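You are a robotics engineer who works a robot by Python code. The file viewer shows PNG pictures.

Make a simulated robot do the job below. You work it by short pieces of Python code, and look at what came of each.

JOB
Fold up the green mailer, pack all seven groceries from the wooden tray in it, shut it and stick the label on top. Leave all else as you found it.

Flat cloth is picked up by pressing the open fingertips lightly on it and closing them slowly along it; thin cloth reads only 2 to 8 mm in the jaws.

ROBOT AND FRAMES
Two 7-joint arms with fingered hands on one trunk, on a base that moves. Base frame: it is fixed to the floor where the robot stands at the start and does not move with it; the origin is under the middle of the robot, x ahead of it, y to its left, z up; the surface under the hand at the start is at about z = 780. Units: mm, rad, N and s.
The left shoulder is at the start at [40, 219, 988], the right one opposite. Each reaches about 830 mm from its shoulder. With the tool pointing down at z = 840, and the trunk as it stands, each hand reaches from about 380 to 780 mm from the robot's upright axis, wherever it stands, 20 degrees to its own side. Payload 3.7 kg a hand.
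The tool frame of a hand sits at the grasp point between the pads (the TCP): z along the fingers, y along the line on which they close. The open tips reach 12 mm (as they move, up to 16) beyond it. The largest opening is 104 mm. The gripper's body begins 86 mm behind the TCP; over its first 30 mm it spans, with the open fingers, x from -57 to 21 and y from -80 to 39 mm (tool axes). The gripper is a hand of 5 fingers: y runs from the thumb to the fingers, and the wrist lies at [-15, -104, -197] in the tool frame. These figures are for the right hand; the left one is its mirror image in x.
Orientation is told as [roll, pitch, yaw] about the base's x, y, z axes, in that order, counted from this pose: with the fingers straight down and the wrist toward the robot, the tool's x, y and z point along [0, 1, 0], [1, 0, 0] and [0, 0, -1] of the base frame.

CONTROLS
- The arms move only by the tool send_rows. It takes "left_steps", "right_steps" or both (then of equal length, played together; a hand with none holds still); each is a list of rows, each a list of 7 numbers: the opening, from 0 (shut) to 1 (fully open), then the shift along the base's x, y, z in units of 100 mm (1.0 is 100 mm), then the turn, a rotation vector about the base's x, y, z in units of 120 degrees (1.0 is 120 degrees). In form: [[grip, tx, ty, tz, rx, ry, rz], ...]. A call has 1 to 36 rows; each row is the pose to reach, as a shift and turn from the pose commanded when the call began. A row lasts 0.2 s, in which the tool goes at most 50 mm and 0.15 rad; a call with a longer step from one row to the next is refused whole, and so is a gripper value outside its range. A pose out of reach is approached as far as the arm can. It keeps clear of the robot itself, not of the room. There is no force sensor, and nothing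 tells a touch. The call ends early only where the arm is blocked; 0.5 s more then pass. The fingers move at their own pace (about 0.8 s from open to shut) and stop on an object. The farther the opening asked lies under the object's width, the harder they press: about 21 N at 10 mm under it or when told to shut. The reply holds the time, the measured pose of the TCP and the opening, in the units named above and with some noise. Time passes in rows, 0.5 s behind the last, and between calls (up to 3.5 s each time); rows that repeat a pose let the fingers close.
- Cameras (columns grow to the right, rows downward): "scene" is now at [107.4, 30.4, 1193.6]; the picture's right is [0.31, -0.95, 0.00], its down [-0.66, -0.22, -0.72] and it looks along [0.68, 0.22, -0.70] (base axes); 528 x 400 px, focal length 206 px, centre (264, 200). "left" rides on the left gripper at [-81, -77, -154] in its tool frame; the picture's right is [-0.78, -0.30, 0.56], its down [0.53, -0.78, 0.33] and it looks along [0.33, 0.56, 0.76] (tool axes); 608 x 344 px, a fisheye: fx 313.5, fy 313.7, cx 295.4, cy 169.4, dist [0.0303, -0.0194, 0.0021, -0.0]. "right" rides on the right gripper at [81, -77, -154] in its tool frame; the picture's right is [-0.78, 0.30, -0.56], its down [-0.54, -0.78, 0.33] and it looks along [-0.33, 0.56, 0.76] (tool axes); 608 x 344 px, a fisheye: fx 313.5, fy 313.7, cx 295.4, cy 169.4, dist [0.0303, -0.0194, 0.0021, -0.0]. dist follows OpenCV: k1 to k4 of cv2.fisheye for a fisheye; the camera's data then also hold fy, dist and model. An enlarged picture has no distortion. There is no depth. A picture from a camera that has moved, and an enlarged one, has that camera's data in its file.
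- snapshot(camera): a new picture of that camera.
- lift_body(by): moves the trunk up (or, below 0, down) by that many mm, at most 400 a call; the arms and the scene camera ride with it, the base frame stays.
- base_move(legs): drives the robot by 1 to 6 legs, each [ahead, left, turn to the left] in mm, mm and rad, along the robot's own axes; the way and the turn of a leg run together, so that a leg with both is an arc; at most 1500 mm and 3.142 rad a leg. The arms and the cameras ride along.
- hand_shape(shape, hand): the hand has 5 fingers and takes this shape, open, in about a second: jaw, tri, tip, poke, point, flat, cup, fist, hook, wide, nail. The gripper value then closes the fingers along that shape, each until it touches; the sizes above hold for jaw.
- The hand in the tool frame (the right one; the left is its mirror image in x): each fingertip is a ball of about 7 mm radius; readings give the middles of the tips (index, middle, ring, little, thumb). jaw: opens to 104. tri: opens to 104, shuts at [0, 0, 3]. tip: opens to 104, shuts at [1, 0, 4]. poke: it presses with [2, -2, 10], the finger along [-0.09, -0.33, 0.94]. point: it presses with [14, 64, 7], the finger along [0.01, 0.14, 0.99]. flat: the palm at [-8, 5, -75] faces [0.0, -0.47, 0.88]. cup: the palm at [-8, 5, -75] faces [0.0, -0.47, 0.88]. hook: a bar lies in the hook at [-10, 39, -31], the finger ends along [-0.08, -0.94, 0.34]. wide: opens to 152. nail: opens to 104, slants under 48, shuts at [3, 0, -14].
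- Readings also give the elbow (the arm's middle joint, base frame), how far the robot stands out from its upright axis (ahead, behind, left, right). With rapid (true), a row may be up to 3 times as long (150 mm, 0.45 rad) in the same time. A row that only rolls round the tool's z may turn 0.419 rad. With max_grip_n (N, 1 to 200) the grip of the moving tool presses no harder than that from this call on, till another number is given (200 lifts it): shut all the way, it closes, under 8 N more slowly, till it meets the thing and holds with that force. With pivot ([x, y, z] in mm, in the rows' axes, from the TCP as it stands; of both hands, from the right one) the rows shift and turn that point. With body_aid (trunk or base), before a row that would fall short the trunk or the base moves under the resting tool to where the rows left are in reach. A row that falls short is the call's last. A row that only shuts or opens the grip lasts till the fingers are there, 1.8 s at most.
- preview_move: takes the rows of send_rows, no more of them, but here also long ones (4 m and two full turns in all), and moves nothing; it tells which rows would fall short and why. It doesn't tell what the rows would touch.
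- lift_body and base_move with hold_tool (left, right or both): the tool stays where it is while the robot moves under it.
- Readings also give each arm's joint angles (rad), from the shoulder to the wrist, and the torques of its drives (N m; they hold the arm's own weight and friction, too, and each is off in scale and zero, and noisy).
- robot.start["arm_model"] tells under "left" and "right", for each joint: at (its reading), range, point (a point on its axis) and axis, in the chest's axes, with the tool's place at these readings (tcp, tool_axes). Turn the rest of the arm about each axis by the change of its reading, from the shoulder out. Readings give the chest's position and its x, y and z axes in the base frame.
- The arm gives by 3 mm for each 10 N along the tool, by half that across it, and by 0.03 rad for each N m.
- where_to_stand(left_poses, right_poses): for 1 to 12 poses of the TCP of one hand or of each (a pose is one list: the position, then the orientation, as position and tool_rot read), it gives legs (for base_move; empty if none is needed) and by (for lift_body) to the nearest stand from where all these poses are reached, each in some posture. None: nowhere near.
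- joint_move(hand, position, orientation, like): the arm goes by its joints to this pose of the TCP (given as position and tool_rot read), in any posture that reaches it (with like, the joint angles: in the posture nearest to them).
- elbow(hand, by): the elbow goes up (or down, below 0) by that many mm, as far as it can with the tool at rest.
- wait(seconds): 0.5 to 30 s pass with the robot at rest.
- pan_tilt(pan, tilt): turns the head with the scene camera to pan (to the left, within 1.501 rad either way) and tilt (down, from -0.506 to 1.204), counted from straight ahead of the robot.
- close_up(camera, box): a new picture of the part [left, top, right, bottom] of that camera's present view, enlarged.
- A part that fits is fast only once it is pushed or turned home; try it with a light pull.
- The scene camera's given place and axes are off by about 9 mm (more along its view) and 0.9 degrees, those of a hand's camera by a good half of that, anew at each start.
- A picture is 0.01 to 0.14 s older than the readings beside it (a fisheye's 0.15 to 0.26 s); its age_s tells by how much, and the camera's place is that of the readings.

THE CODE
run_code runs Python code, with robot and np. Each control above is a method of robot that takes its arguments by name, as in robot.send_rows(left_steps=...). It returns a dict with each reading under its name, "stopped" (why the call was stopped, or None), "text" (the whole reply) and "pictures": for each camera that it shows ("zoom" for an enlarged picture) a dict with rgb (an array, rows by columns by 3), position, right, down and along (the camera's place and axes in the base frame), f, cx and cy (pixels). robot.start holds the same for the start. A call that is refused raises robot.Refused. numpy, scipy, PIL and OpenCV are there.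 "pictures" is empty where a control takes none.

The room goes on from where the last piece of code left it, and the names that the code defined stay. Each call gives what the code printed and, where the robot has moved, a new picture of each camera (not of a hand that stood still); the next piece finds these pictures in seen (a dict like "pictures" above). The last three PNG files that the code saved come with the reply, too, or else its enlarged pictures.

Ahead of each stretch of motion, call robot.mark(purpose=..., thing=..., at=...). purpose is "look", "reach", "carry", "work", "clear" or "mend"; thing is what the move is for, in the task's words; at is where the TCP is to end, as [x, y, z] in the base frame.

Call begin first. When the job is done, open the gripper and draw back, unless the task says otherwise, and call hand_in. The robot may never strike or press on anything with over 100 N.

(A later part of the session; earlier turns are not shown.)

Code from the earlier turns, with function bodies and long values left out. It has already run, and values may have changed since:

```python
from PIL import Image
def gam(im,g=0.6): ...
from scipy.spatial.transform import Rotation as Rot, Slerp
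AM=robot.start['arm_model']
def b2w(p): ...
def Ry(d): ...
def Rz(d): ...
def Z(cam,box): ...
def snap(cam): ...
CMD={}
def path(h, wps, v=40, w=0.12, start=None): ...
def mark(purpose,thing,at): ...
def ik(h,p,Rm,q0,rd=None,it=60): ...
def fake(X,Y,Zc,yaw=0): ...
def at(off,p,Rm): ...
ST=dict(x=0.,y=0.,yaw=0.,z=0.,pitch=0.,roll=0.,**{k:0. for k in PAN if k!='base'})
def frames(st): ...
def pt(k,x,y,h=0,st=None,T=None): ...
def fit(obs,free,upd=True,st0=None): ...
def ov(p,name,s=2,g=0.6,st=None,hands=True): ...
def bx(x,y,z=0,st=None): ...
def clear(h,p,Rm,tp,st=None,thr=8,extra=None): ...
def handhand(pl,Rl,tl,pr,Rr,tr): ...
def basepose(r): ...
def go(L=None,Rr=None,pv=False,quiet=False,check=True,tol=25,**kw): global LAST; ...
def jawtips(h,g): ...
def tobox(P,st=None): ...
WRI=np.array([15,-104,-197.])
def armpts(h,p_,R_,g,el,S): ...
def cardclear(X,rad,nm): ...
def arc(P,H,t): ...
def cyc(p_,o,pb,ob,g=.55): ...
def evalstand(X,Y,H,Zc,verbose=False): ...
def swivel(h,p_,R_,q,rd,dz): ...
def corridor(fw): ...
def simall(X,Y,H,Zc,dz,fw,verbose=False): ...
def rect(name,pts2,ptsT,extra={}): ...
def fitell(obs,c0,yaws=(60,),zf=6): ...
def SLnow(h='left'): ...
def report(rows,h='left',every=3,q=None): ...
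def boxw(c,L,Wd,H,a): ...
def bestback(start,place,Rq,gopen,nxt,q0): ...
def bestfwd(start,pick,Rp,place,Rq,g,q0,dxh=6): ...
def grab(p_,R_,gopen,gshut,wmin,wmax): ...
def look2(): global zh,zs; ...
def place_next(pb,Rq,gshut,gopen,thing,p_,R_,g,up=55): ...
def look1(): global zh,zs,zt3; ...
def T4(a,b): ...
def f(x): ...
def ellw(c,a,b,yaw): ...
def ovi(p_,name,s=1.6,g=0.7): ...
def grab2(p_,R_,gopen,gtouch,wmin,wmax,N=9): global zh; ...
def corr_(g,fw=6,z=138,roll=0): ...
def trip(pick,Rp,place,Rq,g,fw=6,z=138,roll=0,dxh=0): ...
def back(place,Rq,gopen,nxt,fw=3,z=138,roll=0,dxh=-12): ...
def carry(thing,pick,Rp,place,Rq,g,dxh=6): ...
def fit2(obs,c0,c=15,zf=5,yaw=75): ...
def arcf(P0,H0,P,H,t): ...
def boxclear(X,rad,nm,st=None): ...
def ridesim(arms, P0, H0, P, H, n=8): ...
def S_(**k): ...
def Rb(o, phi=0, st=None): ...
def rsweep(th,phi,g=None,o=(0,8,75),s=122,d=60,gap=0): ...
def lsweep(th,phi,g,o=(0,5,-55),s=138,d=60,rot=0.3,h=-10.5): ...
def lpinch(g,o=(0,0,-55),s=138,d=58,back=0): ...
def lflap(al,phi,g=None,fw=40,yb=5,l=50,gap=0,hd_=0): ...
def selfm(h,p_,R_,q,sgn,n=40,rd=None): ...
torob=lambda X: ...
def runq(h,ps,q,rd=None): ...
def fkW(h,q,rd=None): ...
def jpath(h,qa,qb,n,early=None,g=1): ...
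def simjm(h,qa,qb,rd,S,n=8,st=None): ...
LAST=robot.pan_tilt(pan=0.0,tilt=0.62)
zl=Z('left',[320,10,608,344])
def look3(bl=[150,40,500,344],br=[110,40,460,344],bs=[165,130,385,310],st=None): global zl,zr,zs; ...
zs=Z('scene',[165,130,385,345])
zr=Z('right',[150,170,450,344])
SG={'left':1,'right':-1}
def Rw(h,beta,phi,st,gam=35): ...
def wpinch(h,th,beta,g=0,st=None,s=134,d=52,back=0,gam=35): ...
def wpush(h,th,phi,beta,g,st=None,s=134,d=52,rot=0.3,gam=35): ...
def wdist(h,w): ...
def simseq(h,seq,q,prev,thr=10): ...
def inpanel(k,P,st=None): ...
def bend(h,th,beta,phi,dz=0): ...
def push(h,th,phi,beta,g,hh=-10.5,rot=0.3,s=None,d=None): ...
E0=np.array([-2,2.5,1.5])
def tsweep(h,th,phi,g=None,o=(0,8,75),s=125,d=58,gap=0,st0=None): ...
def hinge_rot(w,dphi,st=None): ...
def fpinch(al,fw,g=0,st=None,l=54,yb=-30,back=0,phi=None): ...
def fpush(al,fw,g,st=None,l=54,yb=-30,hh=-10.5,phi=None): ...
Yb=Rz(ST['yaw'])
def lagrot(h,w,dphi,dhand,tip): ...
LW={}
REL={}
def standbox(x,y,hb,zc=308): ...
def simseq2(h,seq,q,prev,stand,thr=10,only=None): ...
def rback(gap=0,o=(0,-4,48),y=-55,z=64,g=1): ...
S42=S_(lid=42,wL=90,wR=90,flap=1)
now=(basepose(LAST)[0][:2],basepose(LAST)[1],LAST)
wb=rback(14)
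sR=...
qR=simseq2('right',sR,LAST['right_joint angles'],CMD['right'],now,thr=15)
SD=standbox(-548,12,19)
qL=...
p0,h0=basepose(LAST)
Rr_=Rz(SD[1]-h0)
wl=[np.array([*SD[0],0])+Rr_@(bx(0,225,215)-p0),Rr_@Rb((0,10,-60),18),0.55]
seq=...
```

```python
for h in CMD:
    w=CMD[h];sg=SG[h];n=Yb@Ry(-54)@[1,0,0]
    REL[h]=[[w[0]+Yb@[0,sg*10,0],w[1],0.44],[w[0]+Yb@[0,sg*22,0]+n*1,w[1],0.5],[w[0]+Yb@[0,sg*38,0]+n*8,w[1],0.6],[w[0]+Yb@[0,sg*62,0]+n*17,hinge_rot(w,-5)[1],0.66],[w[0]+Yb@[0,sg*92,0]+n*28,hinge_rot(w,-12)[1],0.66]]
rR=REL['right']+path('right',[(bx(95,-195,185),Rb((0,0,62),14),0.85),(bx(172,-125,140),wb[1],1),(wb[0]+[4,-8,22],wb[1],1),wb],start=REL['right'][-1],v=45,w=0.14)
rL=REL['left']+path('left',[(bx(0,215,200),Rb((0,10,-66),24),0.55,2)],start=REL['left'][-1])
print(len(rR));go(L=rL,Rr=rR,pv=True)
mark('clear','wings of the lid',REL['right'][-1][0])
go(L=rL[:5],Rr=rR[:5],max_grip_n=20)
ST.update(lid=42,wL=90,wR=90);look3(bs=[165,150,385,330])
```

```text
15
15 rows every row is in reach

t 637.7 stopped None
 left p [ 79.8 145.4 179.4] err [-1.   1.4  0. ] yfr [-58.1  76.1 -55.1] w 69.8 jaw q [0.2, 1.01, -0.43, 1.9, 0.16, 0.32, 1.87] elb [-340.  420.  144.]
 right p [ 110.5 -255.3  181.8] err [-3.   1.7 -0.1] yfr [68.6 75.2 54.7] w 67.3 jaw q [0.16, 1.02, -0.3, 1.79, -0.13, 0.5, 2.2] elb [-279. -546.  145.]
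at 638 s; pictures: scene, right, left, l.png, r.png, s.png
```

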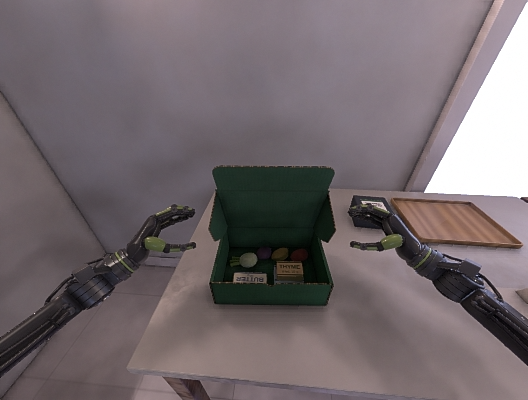

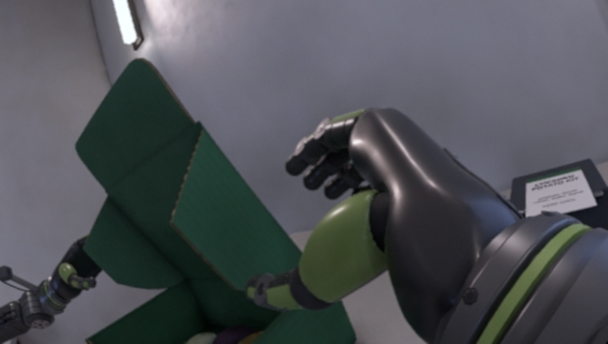

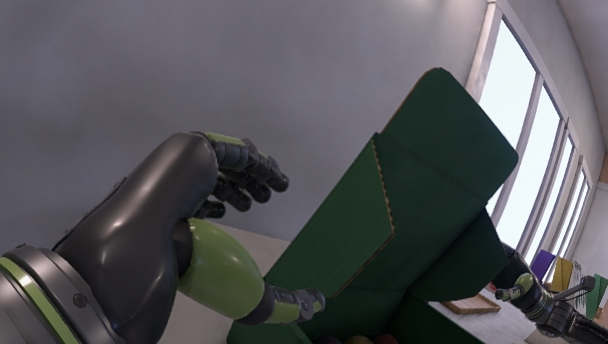

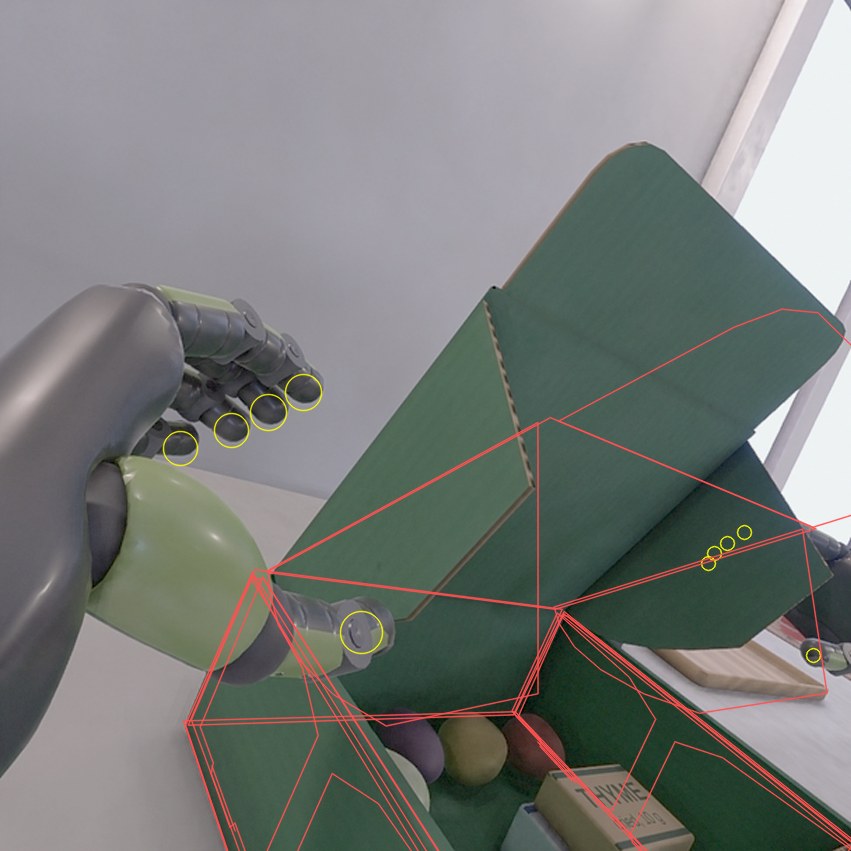

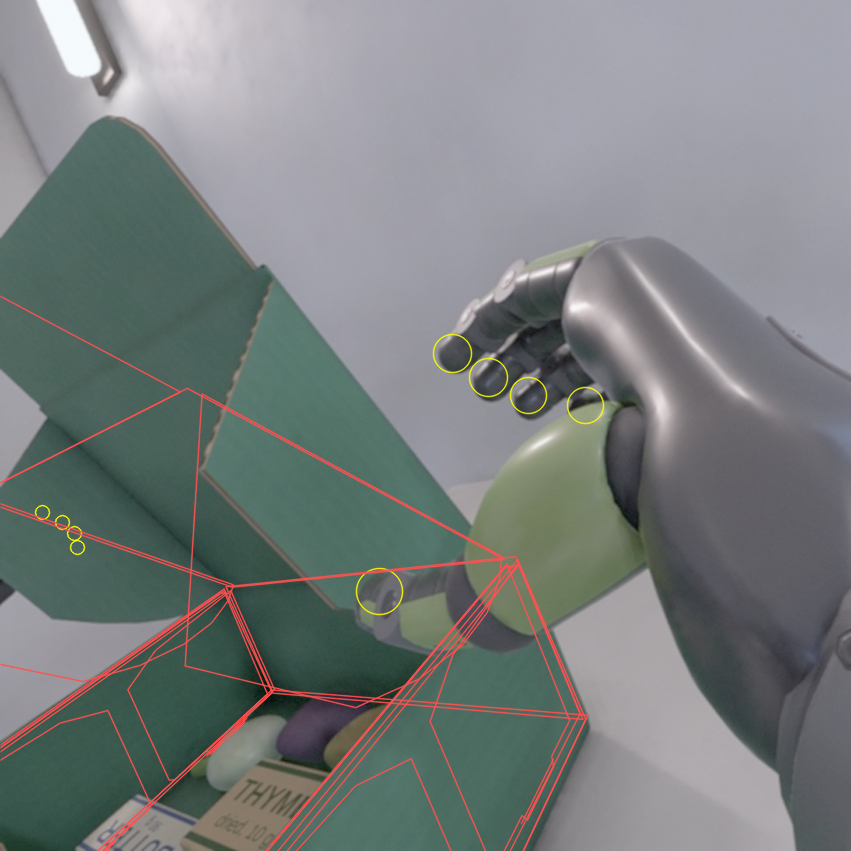

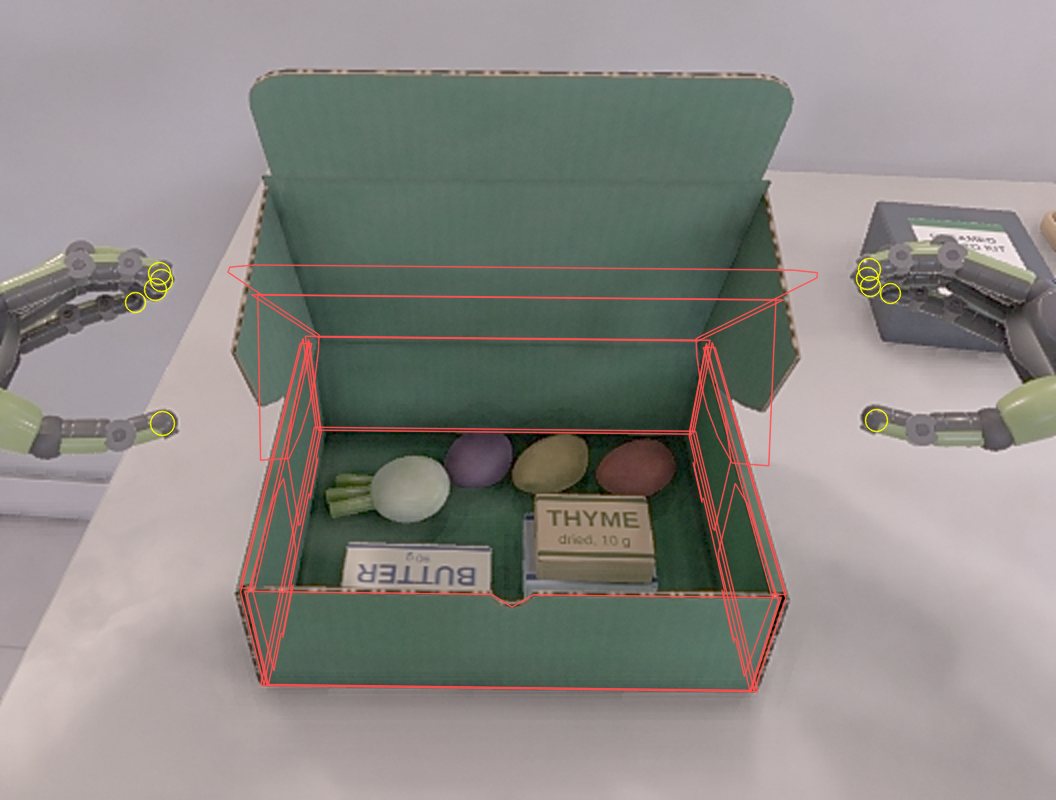

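```python
obs=[(zs,2,{'FLc':(263,685),'FRc':(755,690),'FWl':(240,590),'FWr':(783,595),'notchL':(490,592),'notchR':(533,593),'lidLf':(265,179),'lidRf':(768,182),'wL2':(236,352),'wL1':(254,402),'wR2':(797,358),'wR1':(765,408),'flapL':(272,76),'flapR':(772,79)}),
 (zl,1.4,{'lidLf':(494,292),'wL2':(533,488),'wL1':(411,620),'lidRf':(754,432),'wR2':(832,574),'wR1':(745,646)}),(zr,1.4,{'lidRf':(263,270),'wR2':(201,469),'wR1':(333,608),'lidLf':(41,408),'wL1':(54,616)})]
ST.update(lid=22,wL=80,wR=80);fit(obs,['x','y','yaw','lid','wL','wR','flap']);ov(zs,'s.png',g=0.5)
z3=Z('left',[380,240,470,330]);ov(z3,'l.png',s=1.3,g=0.45,hands=False)
z4=Z('right',[150,240,240,330]);ov(z4,'r.png',s=1.3,g=0.45,hands=False)
```

```text
{'x': 88.7, 'y': -52.6, 'yaw': 3.3, 'lid': 20.5, 'wL': 82.7, 'wR': 82.1, 'flap': 1.8} res {'FLc': 6.7, 'FRc': 9.6, 'FWl': 6.4, 'FWr': 9.1, 'notchL': 7.5, 'notchR': 7.4, 'lidLf': 3.8, 'lidRf': 0.5, 'wL2': 2.6, 'wL1': 2.5, 'wR2': 2.5, 'wR1': 2.3, 'flapL': 2.6, 'flapR': 3.4}
at 638 s; pictures: s.png, l.png, r.png
```

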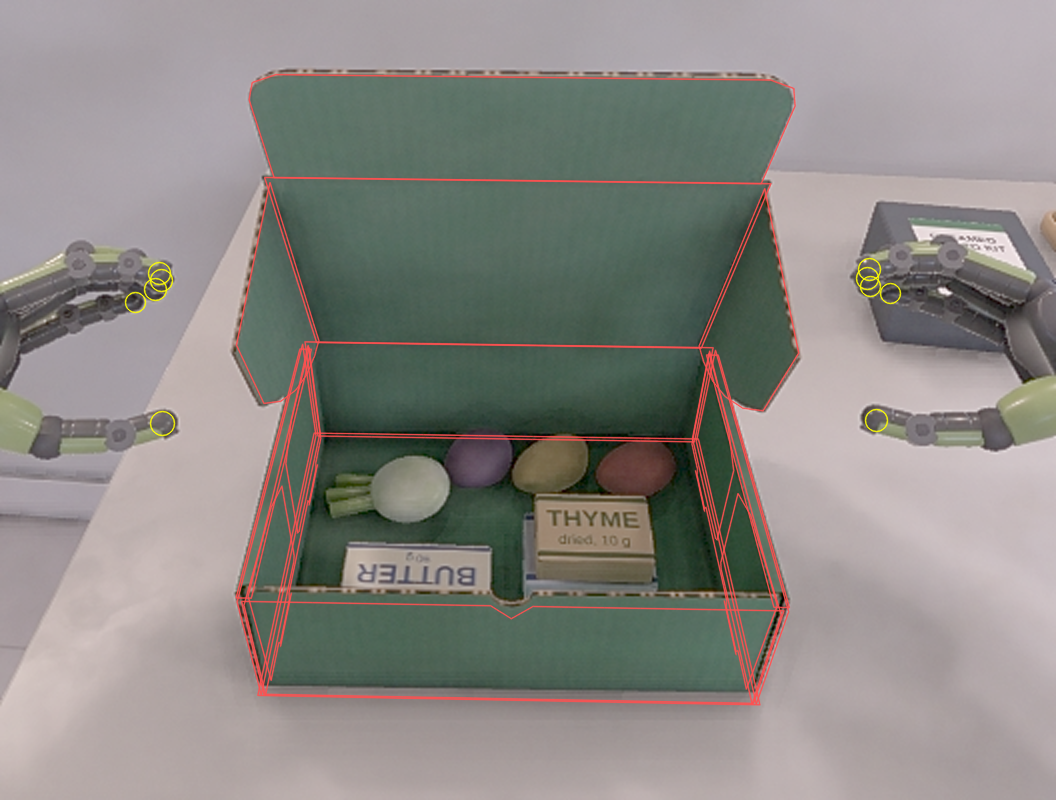

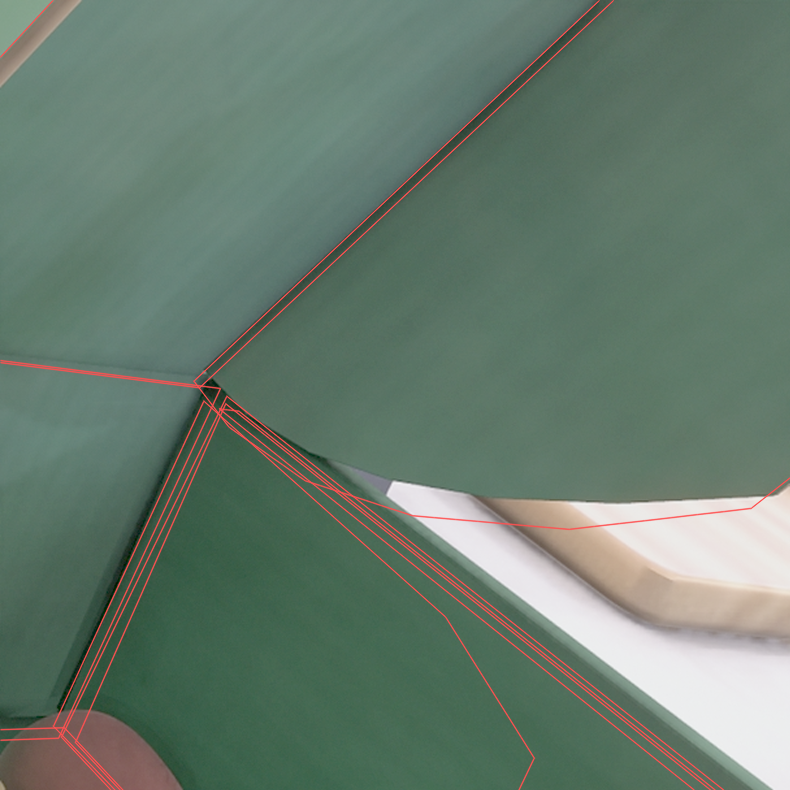

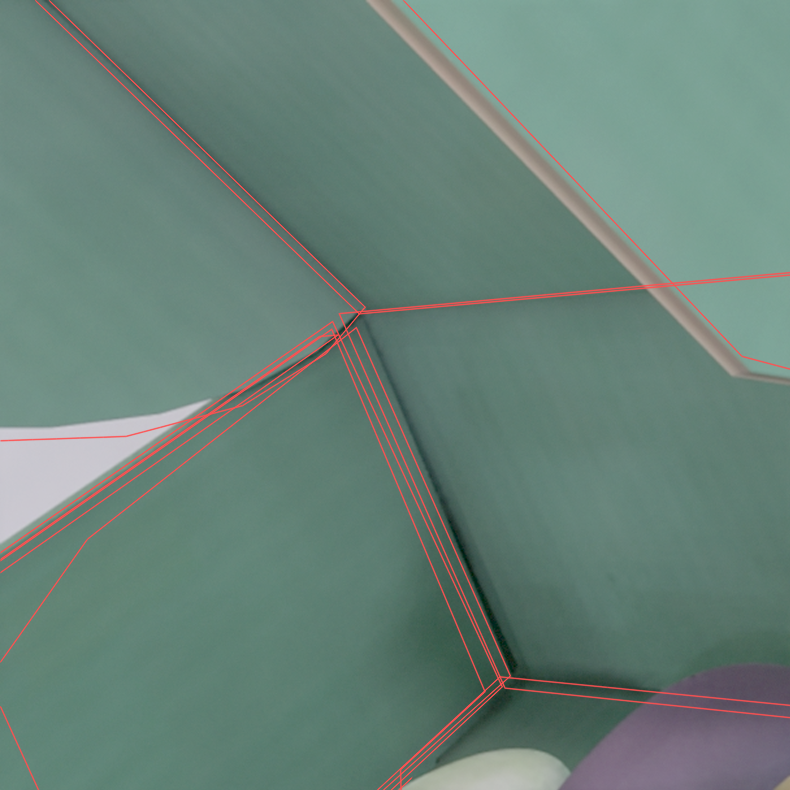

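```python
ST.update(x=95.3,y=-52.1,yaw=3.6)
fit(obs,['B','lid','wL','wR','flap'])
def zat(cam,P,half):
    p_=snap(cam);X=(np.array(P)-p_['position']);x,y,z=X@p_['right'],X@p_['down'],X@p_['along']
    if cam=='scene': u,v=264+206*x/z,200+206*y/z
    else:
        r=np.hypot(x,y);t=np.arctan2(r,z);td=t*(1+0.0303*t**2-0.0194*t**4+0.0021*t**6);u,v=295.4+313.5*td*x/r,169.4+313.7*td*y/r
    W_,H_=(528,400) if cam=='scene' else (608,344)
    return Z(cam,[float(max(0,u-half)),float(max(0,v-half)),float(min(W_,u+half)),float(min(H_,v+half))])
a=zat('left',bx(72,-135,97),28);b=zat('right',bx(72,135,97),28)
im=np.hstack([gam(a['rgb'],0.45),gam(b['rgb'],0.45)]);Image.fromarray(im).save('l.png')
a2=zat('scene',bx(65,135,97),17);b2=zat('scene',bx(65,-135,97),17)
im=np.hstack([gam(a2['rgb'],0.45),gam(b2['rgb'],0.45)]);Image.fromarray(im).resize((1400,530),Image.LANCZOS).save('s.png')
```

```text
{'B': 94.8, 'lid': 13.7, 'wL': 82.9, 'wR': 81.7, 'flap': 3.4} res {'FLc': 1.6, 'FRc': 2.2, 'FWl': 2.6, 'FWr': 2.0, 'notchL': 1.2, 'notchR': 0.8, 'lidLf': 3.5, 'lidRf': 1.2, 'wL2': 0.5, 'wL1': 4.4, 'wR2': 4.4, 'wR1': 2.7, 'flapL': 3.1, 'flapR': 3.3}
at 638 s; pictures: l.png, s.png
```

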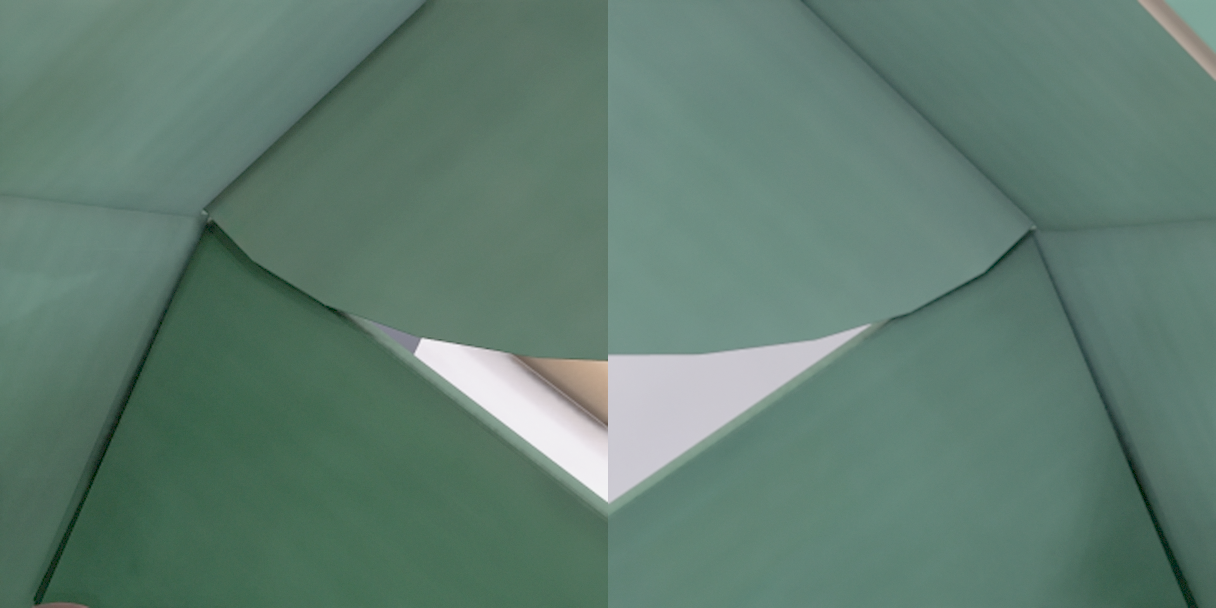

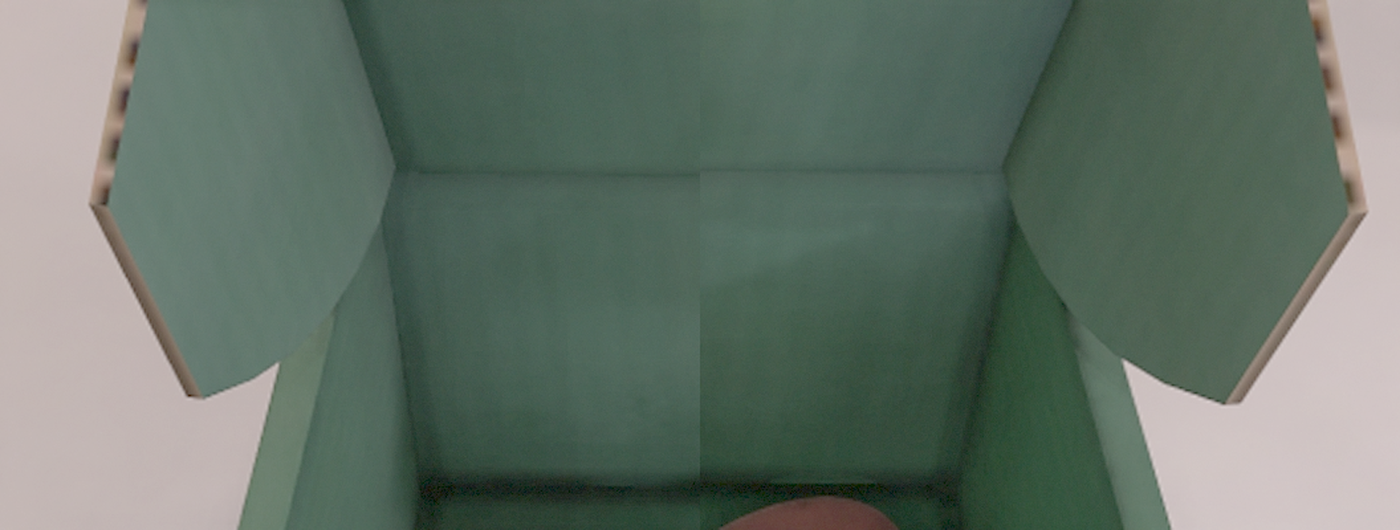

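```python
ST.update(B=92.5);fit(obs,['lid','wL','wR','flap']);ov(zs,'s.png',g=0.5)
def LS(phi,**k): # state with the lid at phi from the vertical
    s=dict(ST);s['lid']=phi-(ST['B']-90);s.update(k);return s
PH=ST['lid']+ST['B']-90;print(PH)
def Rf(fw,side): return Rb((0,fw,0))@Rot.from_rotvec([0,np.radians(side),0]).as_matrix()
print(Rf(20,15)[:,2])
def fpinch(al,fw,g=0,phi=None,l=54,yb=-15,back=0,side=0):
    st=LS(PH if phi is None else phi,flap=al,wL=88,wR=88);R_=Rf(fw,side);P=pt('flap',378+l,yb,-1.5,st);return [at([0,0,3.5],P,R_)-R_[:,2]*back-E0*[1,1,0],R_,g],st
def ftuck(al,phi,g=None,fw=40,yb=-15,l=50,gap=0,side=0,hh=-10.5):
    st=LS(phi,flap=al,wL=90,wR=90);P=pt('flap',378+l,yb,hh,st);R_=Rf(fw,side);n=-frames(st)['lid'][:3,2]
    if g is None:
        back_=pt('lid',300,0,-10.5-gap,st);gs=np.linspace(0,1,201)
        g=gs[np.argmin([abs(((at(jawtips('left',gg)[4],P,R_)+jawtips('left',gg)[:3]@R_.T-back_)@n).min()) for gg in gs])]
    return [at(jawtips('left',g)[4],P,R_)-E0*[1,1,0],R_,g],st
now=(basepose(LAST)[0][:2],basepose(LAST)[1],LAST);S0=dict(ST)
for sd in (0,):
    seq=[([bx(-10,200,290),Rb((0,12,-50),16),0.55],S0),([bx(-5,120,385),Rb((0,18,-20),5),0.45],S0),fpinch(2,22,0.42,back=48,side=sd),fpinch(2,24,0,side=sd),fpinch(40,58,side=sd),fpinch(70,76,side=sd),fpinch(100,92,side=sd),fpinch(70,70,0.4,side=sd),fpinch(55,60,0.5,back=50,side=sd),ftuck(50,PH,fw=10,gap=15),ftuck(95,PH,fw=5),ftuck(106,40,fw=18),ftuck(106,60,fw=32),ftuck(103,73,fw=42)]
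    simseq2('left',seq,LAST['left_joint angles'],CMD['left'],now)
wb=rback(10,o=(0,-6,48),y=-60,z=58)
simseq2('right',[([bx(95,-195,185),Rb((0,0,62),14),0.85],S0),([bx(176,-125,140),wb[1],1],S0),(wb,S0),(rback(0,o=(0,-6,48),y=-60,z=58),S0)],LAST['right_joint angles'],CMD['right'],now,thr=15);
```

```text
{'lid': 17.1, 'wL': 82.6, 'wR': 82.2, 'flap': 1.7} res {'FLc': 1.6, 'FRc': 2.2, 'FWl': 2.6, 'FWr': 2.0, 'notchL': 1.2, 'notchR': 0.8, 'lidLf': 4.2, 'lidRf': 1.1, 'wL2': 2.7, 'wL1': 2.9, 'wR2': 3.2, 'wR1': 3.5, 'flapL': 2.7, 'flapR': 2.9}
19.598532729533844
[ 0.3  0.3 -0.9]
17 2 [-10. 200. 290.] 0.55 D 302 wr [320. 325. 345.] [ 1.4  1.4 -1.2  2.2  0.9 -0.4  1.6] 0.001 [-386.  541.  305.] 772 []
17 2 [ -5. 120. 385.] 0.45 D 345 wr [317. 171. 511.] [ 1.9  0.8 -1.2  2.1  1.1 -1.4  1.4] 0.0 [-236.  448.  390.] 696 []
17 2 [ -5. -18. 368.] 0.42 D 417 wr [316. -18. 512.] [ 2.   0.2 -1.4  1.8  1.  -1.7  1.5] 0.0 [-175.  285.  454.] 510 []
17 2 [ 13. -18. 324.] 0 D 404 wr [329. -19. 461.] [ 2.   0.2 -1.5  1.8  0.9 -1.7  1.5] 0.0 [-165.  289.  430.] 490 ['flap:f0_8=-0', 'flap:f1_8=-0', 'flap:f2_8=1', 'flap:f3_8=2', 'flap:th10=-3']
17 40 [-16. -18. 299.] 0 D 321 wr [253. -18. 316.] [ 1.9  0.1 -1.8  2.2  0.2 -2.   1.9] 0.0 [-156.  260.  419.] 474 ['flap:f0_8=-1', 'flap:f1_8=-1', 'flap:f2_8=0', 'flap:f3_8=3', 'flap:th10=-2']
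17 70 [-23. -18. 271.] 0 D 333 wr [251. -18. 218.] [ 2.3 -0.4 -2.4  2.1  0.6 -2.   2.8] 0.071 [-229.  105.  499.] 463 ['flap:f0_8=-2', 'flap:f1_8=-2', 'flap:f2_8=-0', 'flap:f3_8=5', 'flap:th8=-3']
17 100 [-16. -18. 243.] 0 D 384 wr [281. -18. 133.] [ 2.  -0.4 -2.5  2.   0.4 -2.   2.9] 0.475 [-184.  107.  425.] 454 ['flap:f0_8=-4', 'flap:f1_8=-4', 'flap:f2_8=-1', 'flap:f3_8=6', 'flap:th8=-8']
17 70 [-23. -18. 272.] 0.4 D 324 wr [247. -18. 241.] [ 2.4 -0.3 -2.4  2.2  0.6 -1.9  2.8] 0.338 [-237.  111.  511.] 466 []
17 55 [-64. -18. 311.] 0.5 D 290 wr [204. -17. 320.] [ 2.5 -0.2 -2.1  2.3  0.8 -1.8  2.6] 0.0 [-271.  161.  563.] 487 []
17 50 [ 19. -18. 304.] 0.42 D 444 wr [373. -19. 480.] [ 2.4  0.1 -2.   1.7  1.5 -1.1  1.5] 0.0 [-235.  260.  540.] 492 ['flap:th10=0']
17 95 [ 16. -18. 263.] 0.46 D 444 wr [386. -19. 450.] [ 2.3  0.1 -2.   1.7  1.6 -1.1  1.5] 0.0 [-219.  258.  524.] 481 ['lid:f0_8=2', 'lid:f1_8=2', 'lid:f2_8=4', 'lid:f3_8=9', 'flap:f0_8=8', 'flap:f1_8=8', 'flap:f2_8=7', 'flap:f3_8=10', 'flap:th10=-1']
38 106 [-28. -18. 214.] 0.48 D 361 wr [303. -18. 369.] [ 2.4  0.1 -2.1  2.   1.2 -1.1  2.1] 0.001 [-233.  232.  540.] 470 ['lid:f0_8=2', 'lid:f1_8=2', 'lid:f2_8=4', 'flap:th10=-2']
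58 106 [-57. -18. 162.] 0.52 D 315 wr [241. -18. 274.] [ 2.3 -0.2 -2.2  2.2  0.9 -1.4  2.6] 0.0 [-218.  163.  514.] 469 ['lid:f0_8=1', 'lid:f1_8=1', 'lid:f2_8=4', 'flap:th10=-2']
70 103 [-69. -18. 126.] 0.54 D 314 wr [213. -18. 203.] [ 2.2 -0.4 -2.4  2.2  0.8 -1.7  2.8] 0.001 [-207.  104.  467.] 464 ['F:th10=0', 'lid:f0_8=1', 'lid:f1_8=1', 'lid:f2_8=4', 'flap:th10=-2']
17 2 [  95. -195.  185.] 0.85 D 463 wr [ 462. -393.  237.] [ 1.2  1.1 -1.4  1.6 -0.5  0.4  3. ] 0.001 [-298. -483.  264.] 121 []
17 2 [ 176. -125.  140.] 1 D 551 wr [ 581. -307.  267.] [ 1.8  0.5 -2.3  1.  -0.   0.6  3. ] 0.001 [-175. -357.  368.] 207 []
17 2 [178. -60.  55.] 1 D 560 wr [ 584. -242.  183.] [ 1.6  0.4 -2.2  1.   0.   0.4  2.9] 0.0 [-151. -317.  312.] 221 ['B:th10=14']
17 2 [168. -60.  55.] 1 D 551 wr [ 574. -242.  183.] [ 1.6  0.4 -2.2  1.   0.   0.4  2.9] 0.0 [-155. -326.  317.] 214 ['B:th10=4']
at 638 s; pictures: s.png
```

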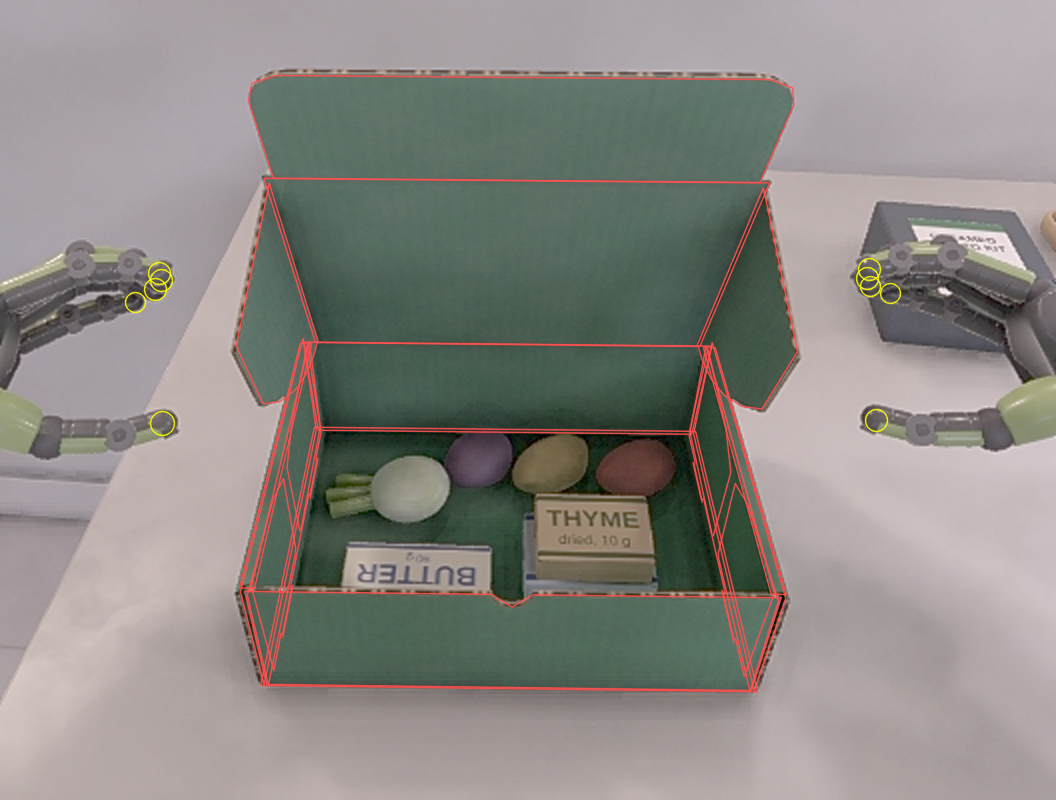

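```python
RG=np.array(AM['left']['range'])
def margin(q): return np.min(np.minimum(q-RG[:,0],RG[:,1]-q))
def flapseq(sd,yb):
    return [fpinch(2,26,0.42,back=45,side=sd,yb=yb),fpinch(2,26,0,side=sd,yb=yb),fpinch(40,55,side=sd,yb=yb),fpinch(70,72,side=sd,yb=yb),fpinch(95,86,side=sd,yb=yb),fpinch(55,60,0.5,back=50,side=sd,yb=yb),ftuck(50,PH,fw=12,gap=15,yb=yb,side=sd/2),ftuck(95,PH,fw=6,yb=yb,side=sd/3),ftuck(106,40,fw=18,yb=yb,side=sd/3),ftuck(106,60,fw=30,yb=yb,side=sd/3),ftuck(103,73,fw=40,yb=yb,side=sd/3)]
res=[]
for sx,sy,hb,zc in [(-491,14,0.6,308),(-491,14,0.6,400),(-548,12,19,308),(-548,12,19,380),(-525,12,10,340)]:
    SD=standbox(sx,sy,hb,zc)
    for sd in (0,-15,-28):
        for yb in (-10,15):
            seq=flapseq(sd,yb);q=np.array(LAST['left_joint angles']);pv=CMD['left'];mm=9;em=0
            for x in path('left',[(bx(-10,200,290),Rb((0,12,-50),16),0.55),(bx(-5,110,375),Rb((0,18,-25),5),0.45),seq[0][0]],v=60,w=0.2): q,e,el=ik('left',x[0],x[1],q,SD[2])
            pv=seq[0][0]
            for w,_ in seq[1:]:
                for x in path('left',[w],start=pv,v=60,w=0.2): q,e,el=ik('left',x[0],x[1],q,SD[2]);mm=min(mm,margin(q));em=max(em,e)
                pv=w
            res.append((round(mm,2),round(em,3),(sx,sy,hb,zc),sd,yb,q.round(1).tolist()))
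for r_ in res: print(r_)
```

```text
(np.float64(0.03), np.float64(0.33), (-491, 14, 0.6, 308), 0, -10, [2.2, -0.4, -2.4, 2.2, 0.8, -1.6, 2.8])
(np.float64(0.03), np.float64(0.208), (-491, 14, 0.6, 308), 0, 15, [0.2, -0.0, -0.9, 2.3, -0.8, -1.5, 0.6])
(np.float64(0.04), np.float64(0.001), (-491, 14, 0.6, 308), -15, -10, [1.5, 0.2, -1.9, 2.3, 0.1, -2.0, 2.0])
(np.float64(0.03), np.float64(0.057), (-491, 14, 0.6, 308), -15, 15, [1.5, 0.3, -1.9, 2.3, 0.0, -2.0, 2.0])
(np.float64(0.03), np.float64(0.048), (-491, 14, 0.6, 308), -28, -10, [1.5, 0.2, -1.9, 2.3, -0.0, -1.9, 2.0])
(np.float64(0.03), np.float64(0.122), (-491, 14, 0.6, 308), -28, 15, [1.4, 0.3, -1.9, 2.4, -0.1, -1.9, 1.9])
(np.float64(0.03), np.float64(0.007), (-491, 14, 0.6, 400), 0, -10, [0.7, 0.2, -1.6, 2.1, -0.6, -1.8, 1.4])
(np.float64(0.03), np.float64(0.002), (-491, 14, 0.6, 400), 0, 15, [0.7, 0.3, -1.6, 2.1, -0.6, -1.7, 1.4])
(np.float64(0.11), np.float64(0.001), (-491, 14, 0.6, 400), -15, -10, [1.1, 0.3, -1.9, 2.1, -0.4, -1.8, 1.8])
(np.float64(0.05), np.float64(0.001), (-491, 14, 0.6, 400), -15, 15, [1.0, 0.4, -1.8, 2.2, -0.4, -1.8, 1.8])
(np.float64(0.08), np.float64(0.001), (-491, 14, 0.6, 400), -28, -10, [1.0, 0.3, -1.8, 2.1, -0.5, -1.7, 1.7])
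(np.float64(0.04), np.float64(0.001), (-491, 14, 0.6, 400), -28, 15, [0.9, 0.4, -1.7, 2.2, -0.5, -1.7, 1.7])
(np.float64(0.03), np.float64(0.56), (-548, 12, 19, 308), 0, -10, [1.9, -0.3, -2.1, 1.9, 0.4, -1.5, 2.2])
(np.float64(0.03), np.float64(0.519), (-548, 12, 19, 308), 0, 15, [2.0, -0.3, -2.2, 1.9, 0.4, -1.4, 2.4])
(np.float64(0.03), np.float64(0.143), (-548, 12, 19, 308), -15, -10, [2.1, -0.4, -2.3, 1.9, 0.4, -1.3, 2.6])
(np.float64(0.03), np.float64(0.101), (-548, 12, 19, 308), -15, 15, [2.2, -0.4, -2.4, 2.0, 0.4, -1.3, 2.7])
(np.float64(0.03), np.float64(0.553), (-548, 12, 19, 308), -28, -10, [2.1, -0.4, -2.3, 1.9, 0.4, -1.3, 2.7])
(np.float64(0.03), np.float64(0.515), (-548, 12, 19, 308), -28, 15, [2.2, -0.4, -2.4, 2.0, 0.3, -1.3, 2.8])
(np.float64(0.03), np.float64(0.001), (-548, 12, 19, 380), 0, -10, [1.6, -0.2, -2.2, 1.8, 0.2, -1.5, 2.2])
(np.float64(0.03), np.float64(0.001), (-548, 12, 19, 380), 0, 15, [1.7, -0.3, -2.3, 1.8, 0.2, -1.5, 2.3])
(np.float64(0.03), np.float64(0.001), (-548, 12, 19, 380), -15, -10, [1.8, -0.4, -2.4, 1.8, 0.3, -1.4, 2.5])
(np.float64(0.03), np.float64(0.001), (-548, 12, 19, 380), -15, 15, [1.9, -0.4, -2.4, 1.8, 0.3, -1.4, 2.6])
(np.float64(0.03), np.float64(0.001), (-548, 12, 19, 380), -28, -10, [1.9, -0.4, -2.4, 1.8, 0.2, -1.4, 2.7])
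(np.float64(0.03), np.float64(0.001), (-548, 12, 19, 380), -28, 15, [1.9, -0.4, -2.5, 1.9, 0.2, -1.4, 2.8])
(np.float64(0.03), np.float64(0.188), (-525, 12, 10, 340), 0, -10, [1.9, -0.3, -2.3, 2.0, 0.5, -1.6, 2.5])
(np.float64(0.03), np.float64(0.218), (-525, 12, 10, 340), 0, 15, [2.1, -0.3, -2.4, 2.1, 0.5, -1.5, 2.7])
(np.float64(0.03), np.float64(0.008), (-525, 12, 10, 340), -15, -10, [2.0, -0.3, -2.4, 2.0, 0.4, -1.5, 2.7])
(np.float64(0.03), np.float64(0.002), (-525, 12, 10, 340), -15, 15, [2.0, -0.2, -2.4, 2.1, 0.4, -1.5, 2.7])
(np.float64(0.09), np.float64(0.001), (-525, 12, 10, 340), -28, -10, [2.0, -0.3, -2.4, 2.1, 0.4, -1.5, 2.8])
(np.float64(0.13), np.float64(0.001), (-525, 12, 10, 340), -28, 15, [2.0, -0.2, -2.4, 2.1, 0.3, -1.5, 2.7])
at 638 s; pictures: none, as the robot has not moved
```

```python
def fpush(al,fw,g,phi=None,l=54,yb=-15,hh=-10.5,side=0):
    st=LS(PH if phi is None else phi,flap=al,wL=86,wR=86);R_=Rf(fw,side);P=pt('flap',378+l,yb,hh,st);tp=jawtips('left',g);return [at([0,tp[0][1],tp[0][2]],P,R_)-E0*[1,1,0],R_,g],st
def flapseq(sd,yb):
    k=dict(side=sd,yb=yb)
    return [fpinch(2,26,0.42,back=45,**k),fpinch(2,26,0,**k),fpinch(35,46,**k),fpinch(62,58,**k),fpush(80,54,0.25,**k),fpush(102,42,0.4,**k),fpush(55,30,0.45,**k),ftuck(45,PH,fw=12,gap=15,yb=yb,side=sd/2),ftuck(95,PH,fw=6,yb=yb,side=sd/3),ftuck(106,40,fw=15,yb=yb,side=sd/3),ftuck(106,60,fw=26,yb=yb,side=sd/3),ftuck(103,73,fw=36,yb=yb,side=sd/3)]
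def runseq(seq,q,rd):
    pv=seq[0][0];mm=9;em=0
    for w,_ in seq[1:]:
        for x in path('left',[w],start=pv,v=60,w=0.2): q,e,el=ik('left',x[0],x[1],q,rd);mm=min(mm,margin(q));em=max(em,e)
        pv=w
    return round(float(mm),2),round(float(em),3),q.round(1).tolist(),tobox(el).round().tolist()
for sx,sy,hb,zc in [(-491,14,0.6,308),(-491,14,0.6,380),(-548,12,19,308),(-548,12,19,360)]:
    SD=standbox(sx,sy,hb,zc)
    for sd in (0,-15):
        seq=flapseq(sd,-10);q=np.array(LAST['left_joint angles'])
        for x in path('left',[(bx(-10,200,290),Rb((0,12,-50),16),0.55),(bx(-5,110,375),Rb((0,18,-25),5),0.45),seq[0][0]],v=60,w=0.2): q,e,el=ik('left',x[0],x[1],q,SD[2])
        print((sx,sy,hb,zc),sd,'elbow',tobox(el).round(),runseq(seq,q,SD[2]))
        for sg in (1,-1):
            o=selfm('left',seq[0][0][0],seq[0][0][1],q,sg,12,SD[2])
            if o and o[-1][1][2]<el[2]-30: print('     lower',tobox(o[-1][1]).round(),runseq(seq,o[-1][0],SD[2]))
```

```text
(-491, 14, 0.6, 308) 0 elbow [-172.  291.  443.] (0.03, 0.011, [1.8, 0.0, -2.0, 2.2, 0.4, -1.9, 2.2], [-140.0, 231.0, 359.0])
     lower [-142.  260.  362.] (0.03, 0.184, [0.3, -0.1, -1.0, 2.2, -0.8, -1.6, 0.7], [-341.0, 193.0, 14.0])
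(-491, 14, 0.6, 308) -15 elbow [-175.  348.  406.] (0.1, 0.001, [1.6, 0.2, -1.9, 2.3, 0.2, -1.9, 2.0], [-139.0, 273.0, 301.0])
     lower [-141.  240.  252.] (0.03, 0.006, [1.1, 0.3, -1.5, 2.3, -0.2, -1.9, 1.5], [-179.0, 294.0, 162.0])
(-491, 14, 0.6, 380) 0 elbow [-145.  286.  433.] (0.03, 0.034, [1.2, 0.2, -1.8, 2.1, -0.1, -1.9, 1.8], [-164.0, 275.0, 260.0])
     lower [-138.  264.  373.] (0.03, 0.034, [1.2, 0.2, -1.8, 2.1, -0.2, -1.9, 1.8], [-165.0, 276.0, 257.0])
(-491, 14, 0.6, 380) -15 elbow [-157.  344.  395.] (0.15, 0.001, [1.2, 0.2, -1.9, 2.1, -0.2, -1.9, 1.9], [-162.0, 291.0, 269.0])
     lower [-202.  152.  205.] (0.03, 0.007, [0.2, 0.1, -1.0, 2.1, -0.8, -1.3, 0.9], [-387.0, 239.0, 70.0])
(-548, 12, 19, 308) 0 elbow [-470.  135.  591.] (0.03, 0.56, [2.1, -0.4, -2.2, 1.8, 0.6, -1.3, 2.4], [-298.0, 190.0, 446.0])
(-548, 12, 19, 308) -15 elbow [-457.  140.  587.] (0.03, 0.623, [2.2, -0.4, -2.3, 1.9, 0.5, -1.2, 2.6], [-304.0, 189.0, 458.0])
(-548, 12, 19, 360) 0 elbow [-409.  153.  616.] (0.03, 0.001, [1.9, -0.4, -2.3, 1.8, 0.4, -1.4, 2.4], [-276.0, 199.0, 441.0])
     lower [-280.  277.  450.] (0.18, 0.001, [1.5, -0.1, -1.9, 1.8, 0.1, -1.5, 1.9], [-270.0, 278.0, 323.0])
(-548, 12, 19, 360) -15 elbow [-416.  172.  626.] (0.03, 0.001, [1.9, -0.4, -2.3, 1.8, 0.4, -1.3, 2.6], [-279.0, 198.0, 454.0])
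     lower [-308.  330.  488.] (0.21, 0.001, [1.7, -0.2, -2.2, 1.8, 0.2, -1.4, 2.2], [-267.0, 258.0, 393.0])
at 638 s; pictures: none, as the robot has not moved
```

```python
seq=flapseq(-15,-10);ob=(0,-5,46)
wb=rback(1,o=ob,y=-45,z=60)
rL=path('left',[(bx(-5,205,250),Rb((0,10,-60),22),0.6),(bx(-12,175,325),Rb((0,14,-42),12),0.52),(bx(-10,95,378),Rb((0,20,-24),4),0.45),(seq[0][0][0]+[0,8,4],seq[0][0][1],0.42),(*fpinch(2,26,0.42,side=-15,yb=-10)[0],3)],v=45,w=0.14)
rR=path('right',[(bx(95,-200,185),Rb((0,0,62),14),0.85),(bx(182,-135,145),wb[1],1),(wb[0]+[14,-12,25],wb[1],1),(wb[0]+[8,0,0],wb[1],1),(*wb,2)],v=42,w=0.13)
print(len(rL),len(rR))
for h,rows in (('left',rL),('right',rR)):
    q=LAST[h+'_joint angles'];cb=[]
    for x in rows: q,e,el=ik(h,x[0],x[1],q);A=armpts(h,x[0]+E0,x[1],x[2],el,SLnow(h));cb.append(boxclear(*A))
    print(h,cb,q.round(1))
print([handhand(x[0],x[1],jawtips('left',x[2]),wb[0],wb[1],jawtips('right',1)) for x,_ in seq])
go(L=rL+path('left',[x for x,_ in seq[1:7]],start=rL[-1],v=48,w=0.145),Rr=rR,pv=True);
```

```text
14 14
left [(42, 'wL:th10'), (44, 'wL:th10'), (52, 'wL:th10'), (57, 'wL:th10'), (51, 'flap:f0_8'), (43, 'flap:f0_8'), (25, 'flap:f0_8'), (24, 'flap:f1_8'), (33, 'flap:f2_8'), (29, 'flap:f2_8'), (27, 'flap:f1_8'), (20, 'flap:f1_8'), (19, 'flap:f0_8'), (20, 'flap:f0_8')] [ 1.9  0.4 -1.5  2.   0.8 -1.4  1.7]
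right [(43, 'wR:th10'), (45, 'wR:th10'), (47, 'wR:th10'), (50, 'wR:th10'), (37, 'wR:th10'), (25, 'wR:th10'), (22, 'lid:th10'), (34, 'lid:th10'), (27, 'lid:th10'), (20, 'B:th10'), (18, 'B:th10'), (11, 'B:th10'), (7, 'B:th10'), (3, 'B:th10')] [ 1.7  0.4 -2.3  1.1  0.   0.3  2.9]
[(154, 'f0_8', 'cam'), (115, 'f0_8', 'cam'), (122, 'f0_8', 'cam'), (121, 'f0_8', 'cam'), (122, 'f0_8', 'cam'), (115, 'f0_8', 'cam'), (124, 'f0_8', 'cam'), (95, 'f0_8', 'cam'), (75, 'f0_8', 'cam'), (95, 'f0_6', 'cam'), (123, 'f0_5', 'cam'), (146, 'f0_5', 'cam')]
25 rows every row is in reach
at 638 s; pictures: scene
```

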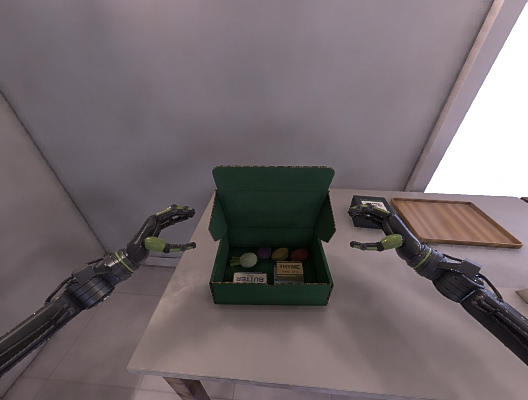

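```python
mark('reach','front flap of the lid',rL[-1][0])
go(L=rL,Rr=rR,max_grip_n=16)
look3(bs=[165,100,385,320],br=[130,120,430,344])
```

```text
t 641.9 stopped None
 left p [108.4 -60.5 323.7] err [-0.2  2.4  0.3] yfr [ -3.6  27.1 -13.5] w 43.6 jaw q [1.84, 0.42, -1.38, 2.0, 0.82, -1.48, 1.61] elb [-98. 286. 390.]
 right p [264.3 -83.6  58.4] err [-2.8  3.1  0.4] yfr [ 4.1 -4.8 46. ] w 98.1 jaw q [1.69, 0.42, -2.29, 1.11, 0.0, 0.29, 2.93] elb [ -39. -379.  330.]
at 642 s; pictures: scene, right, left, l.png, r.png, s.png
```

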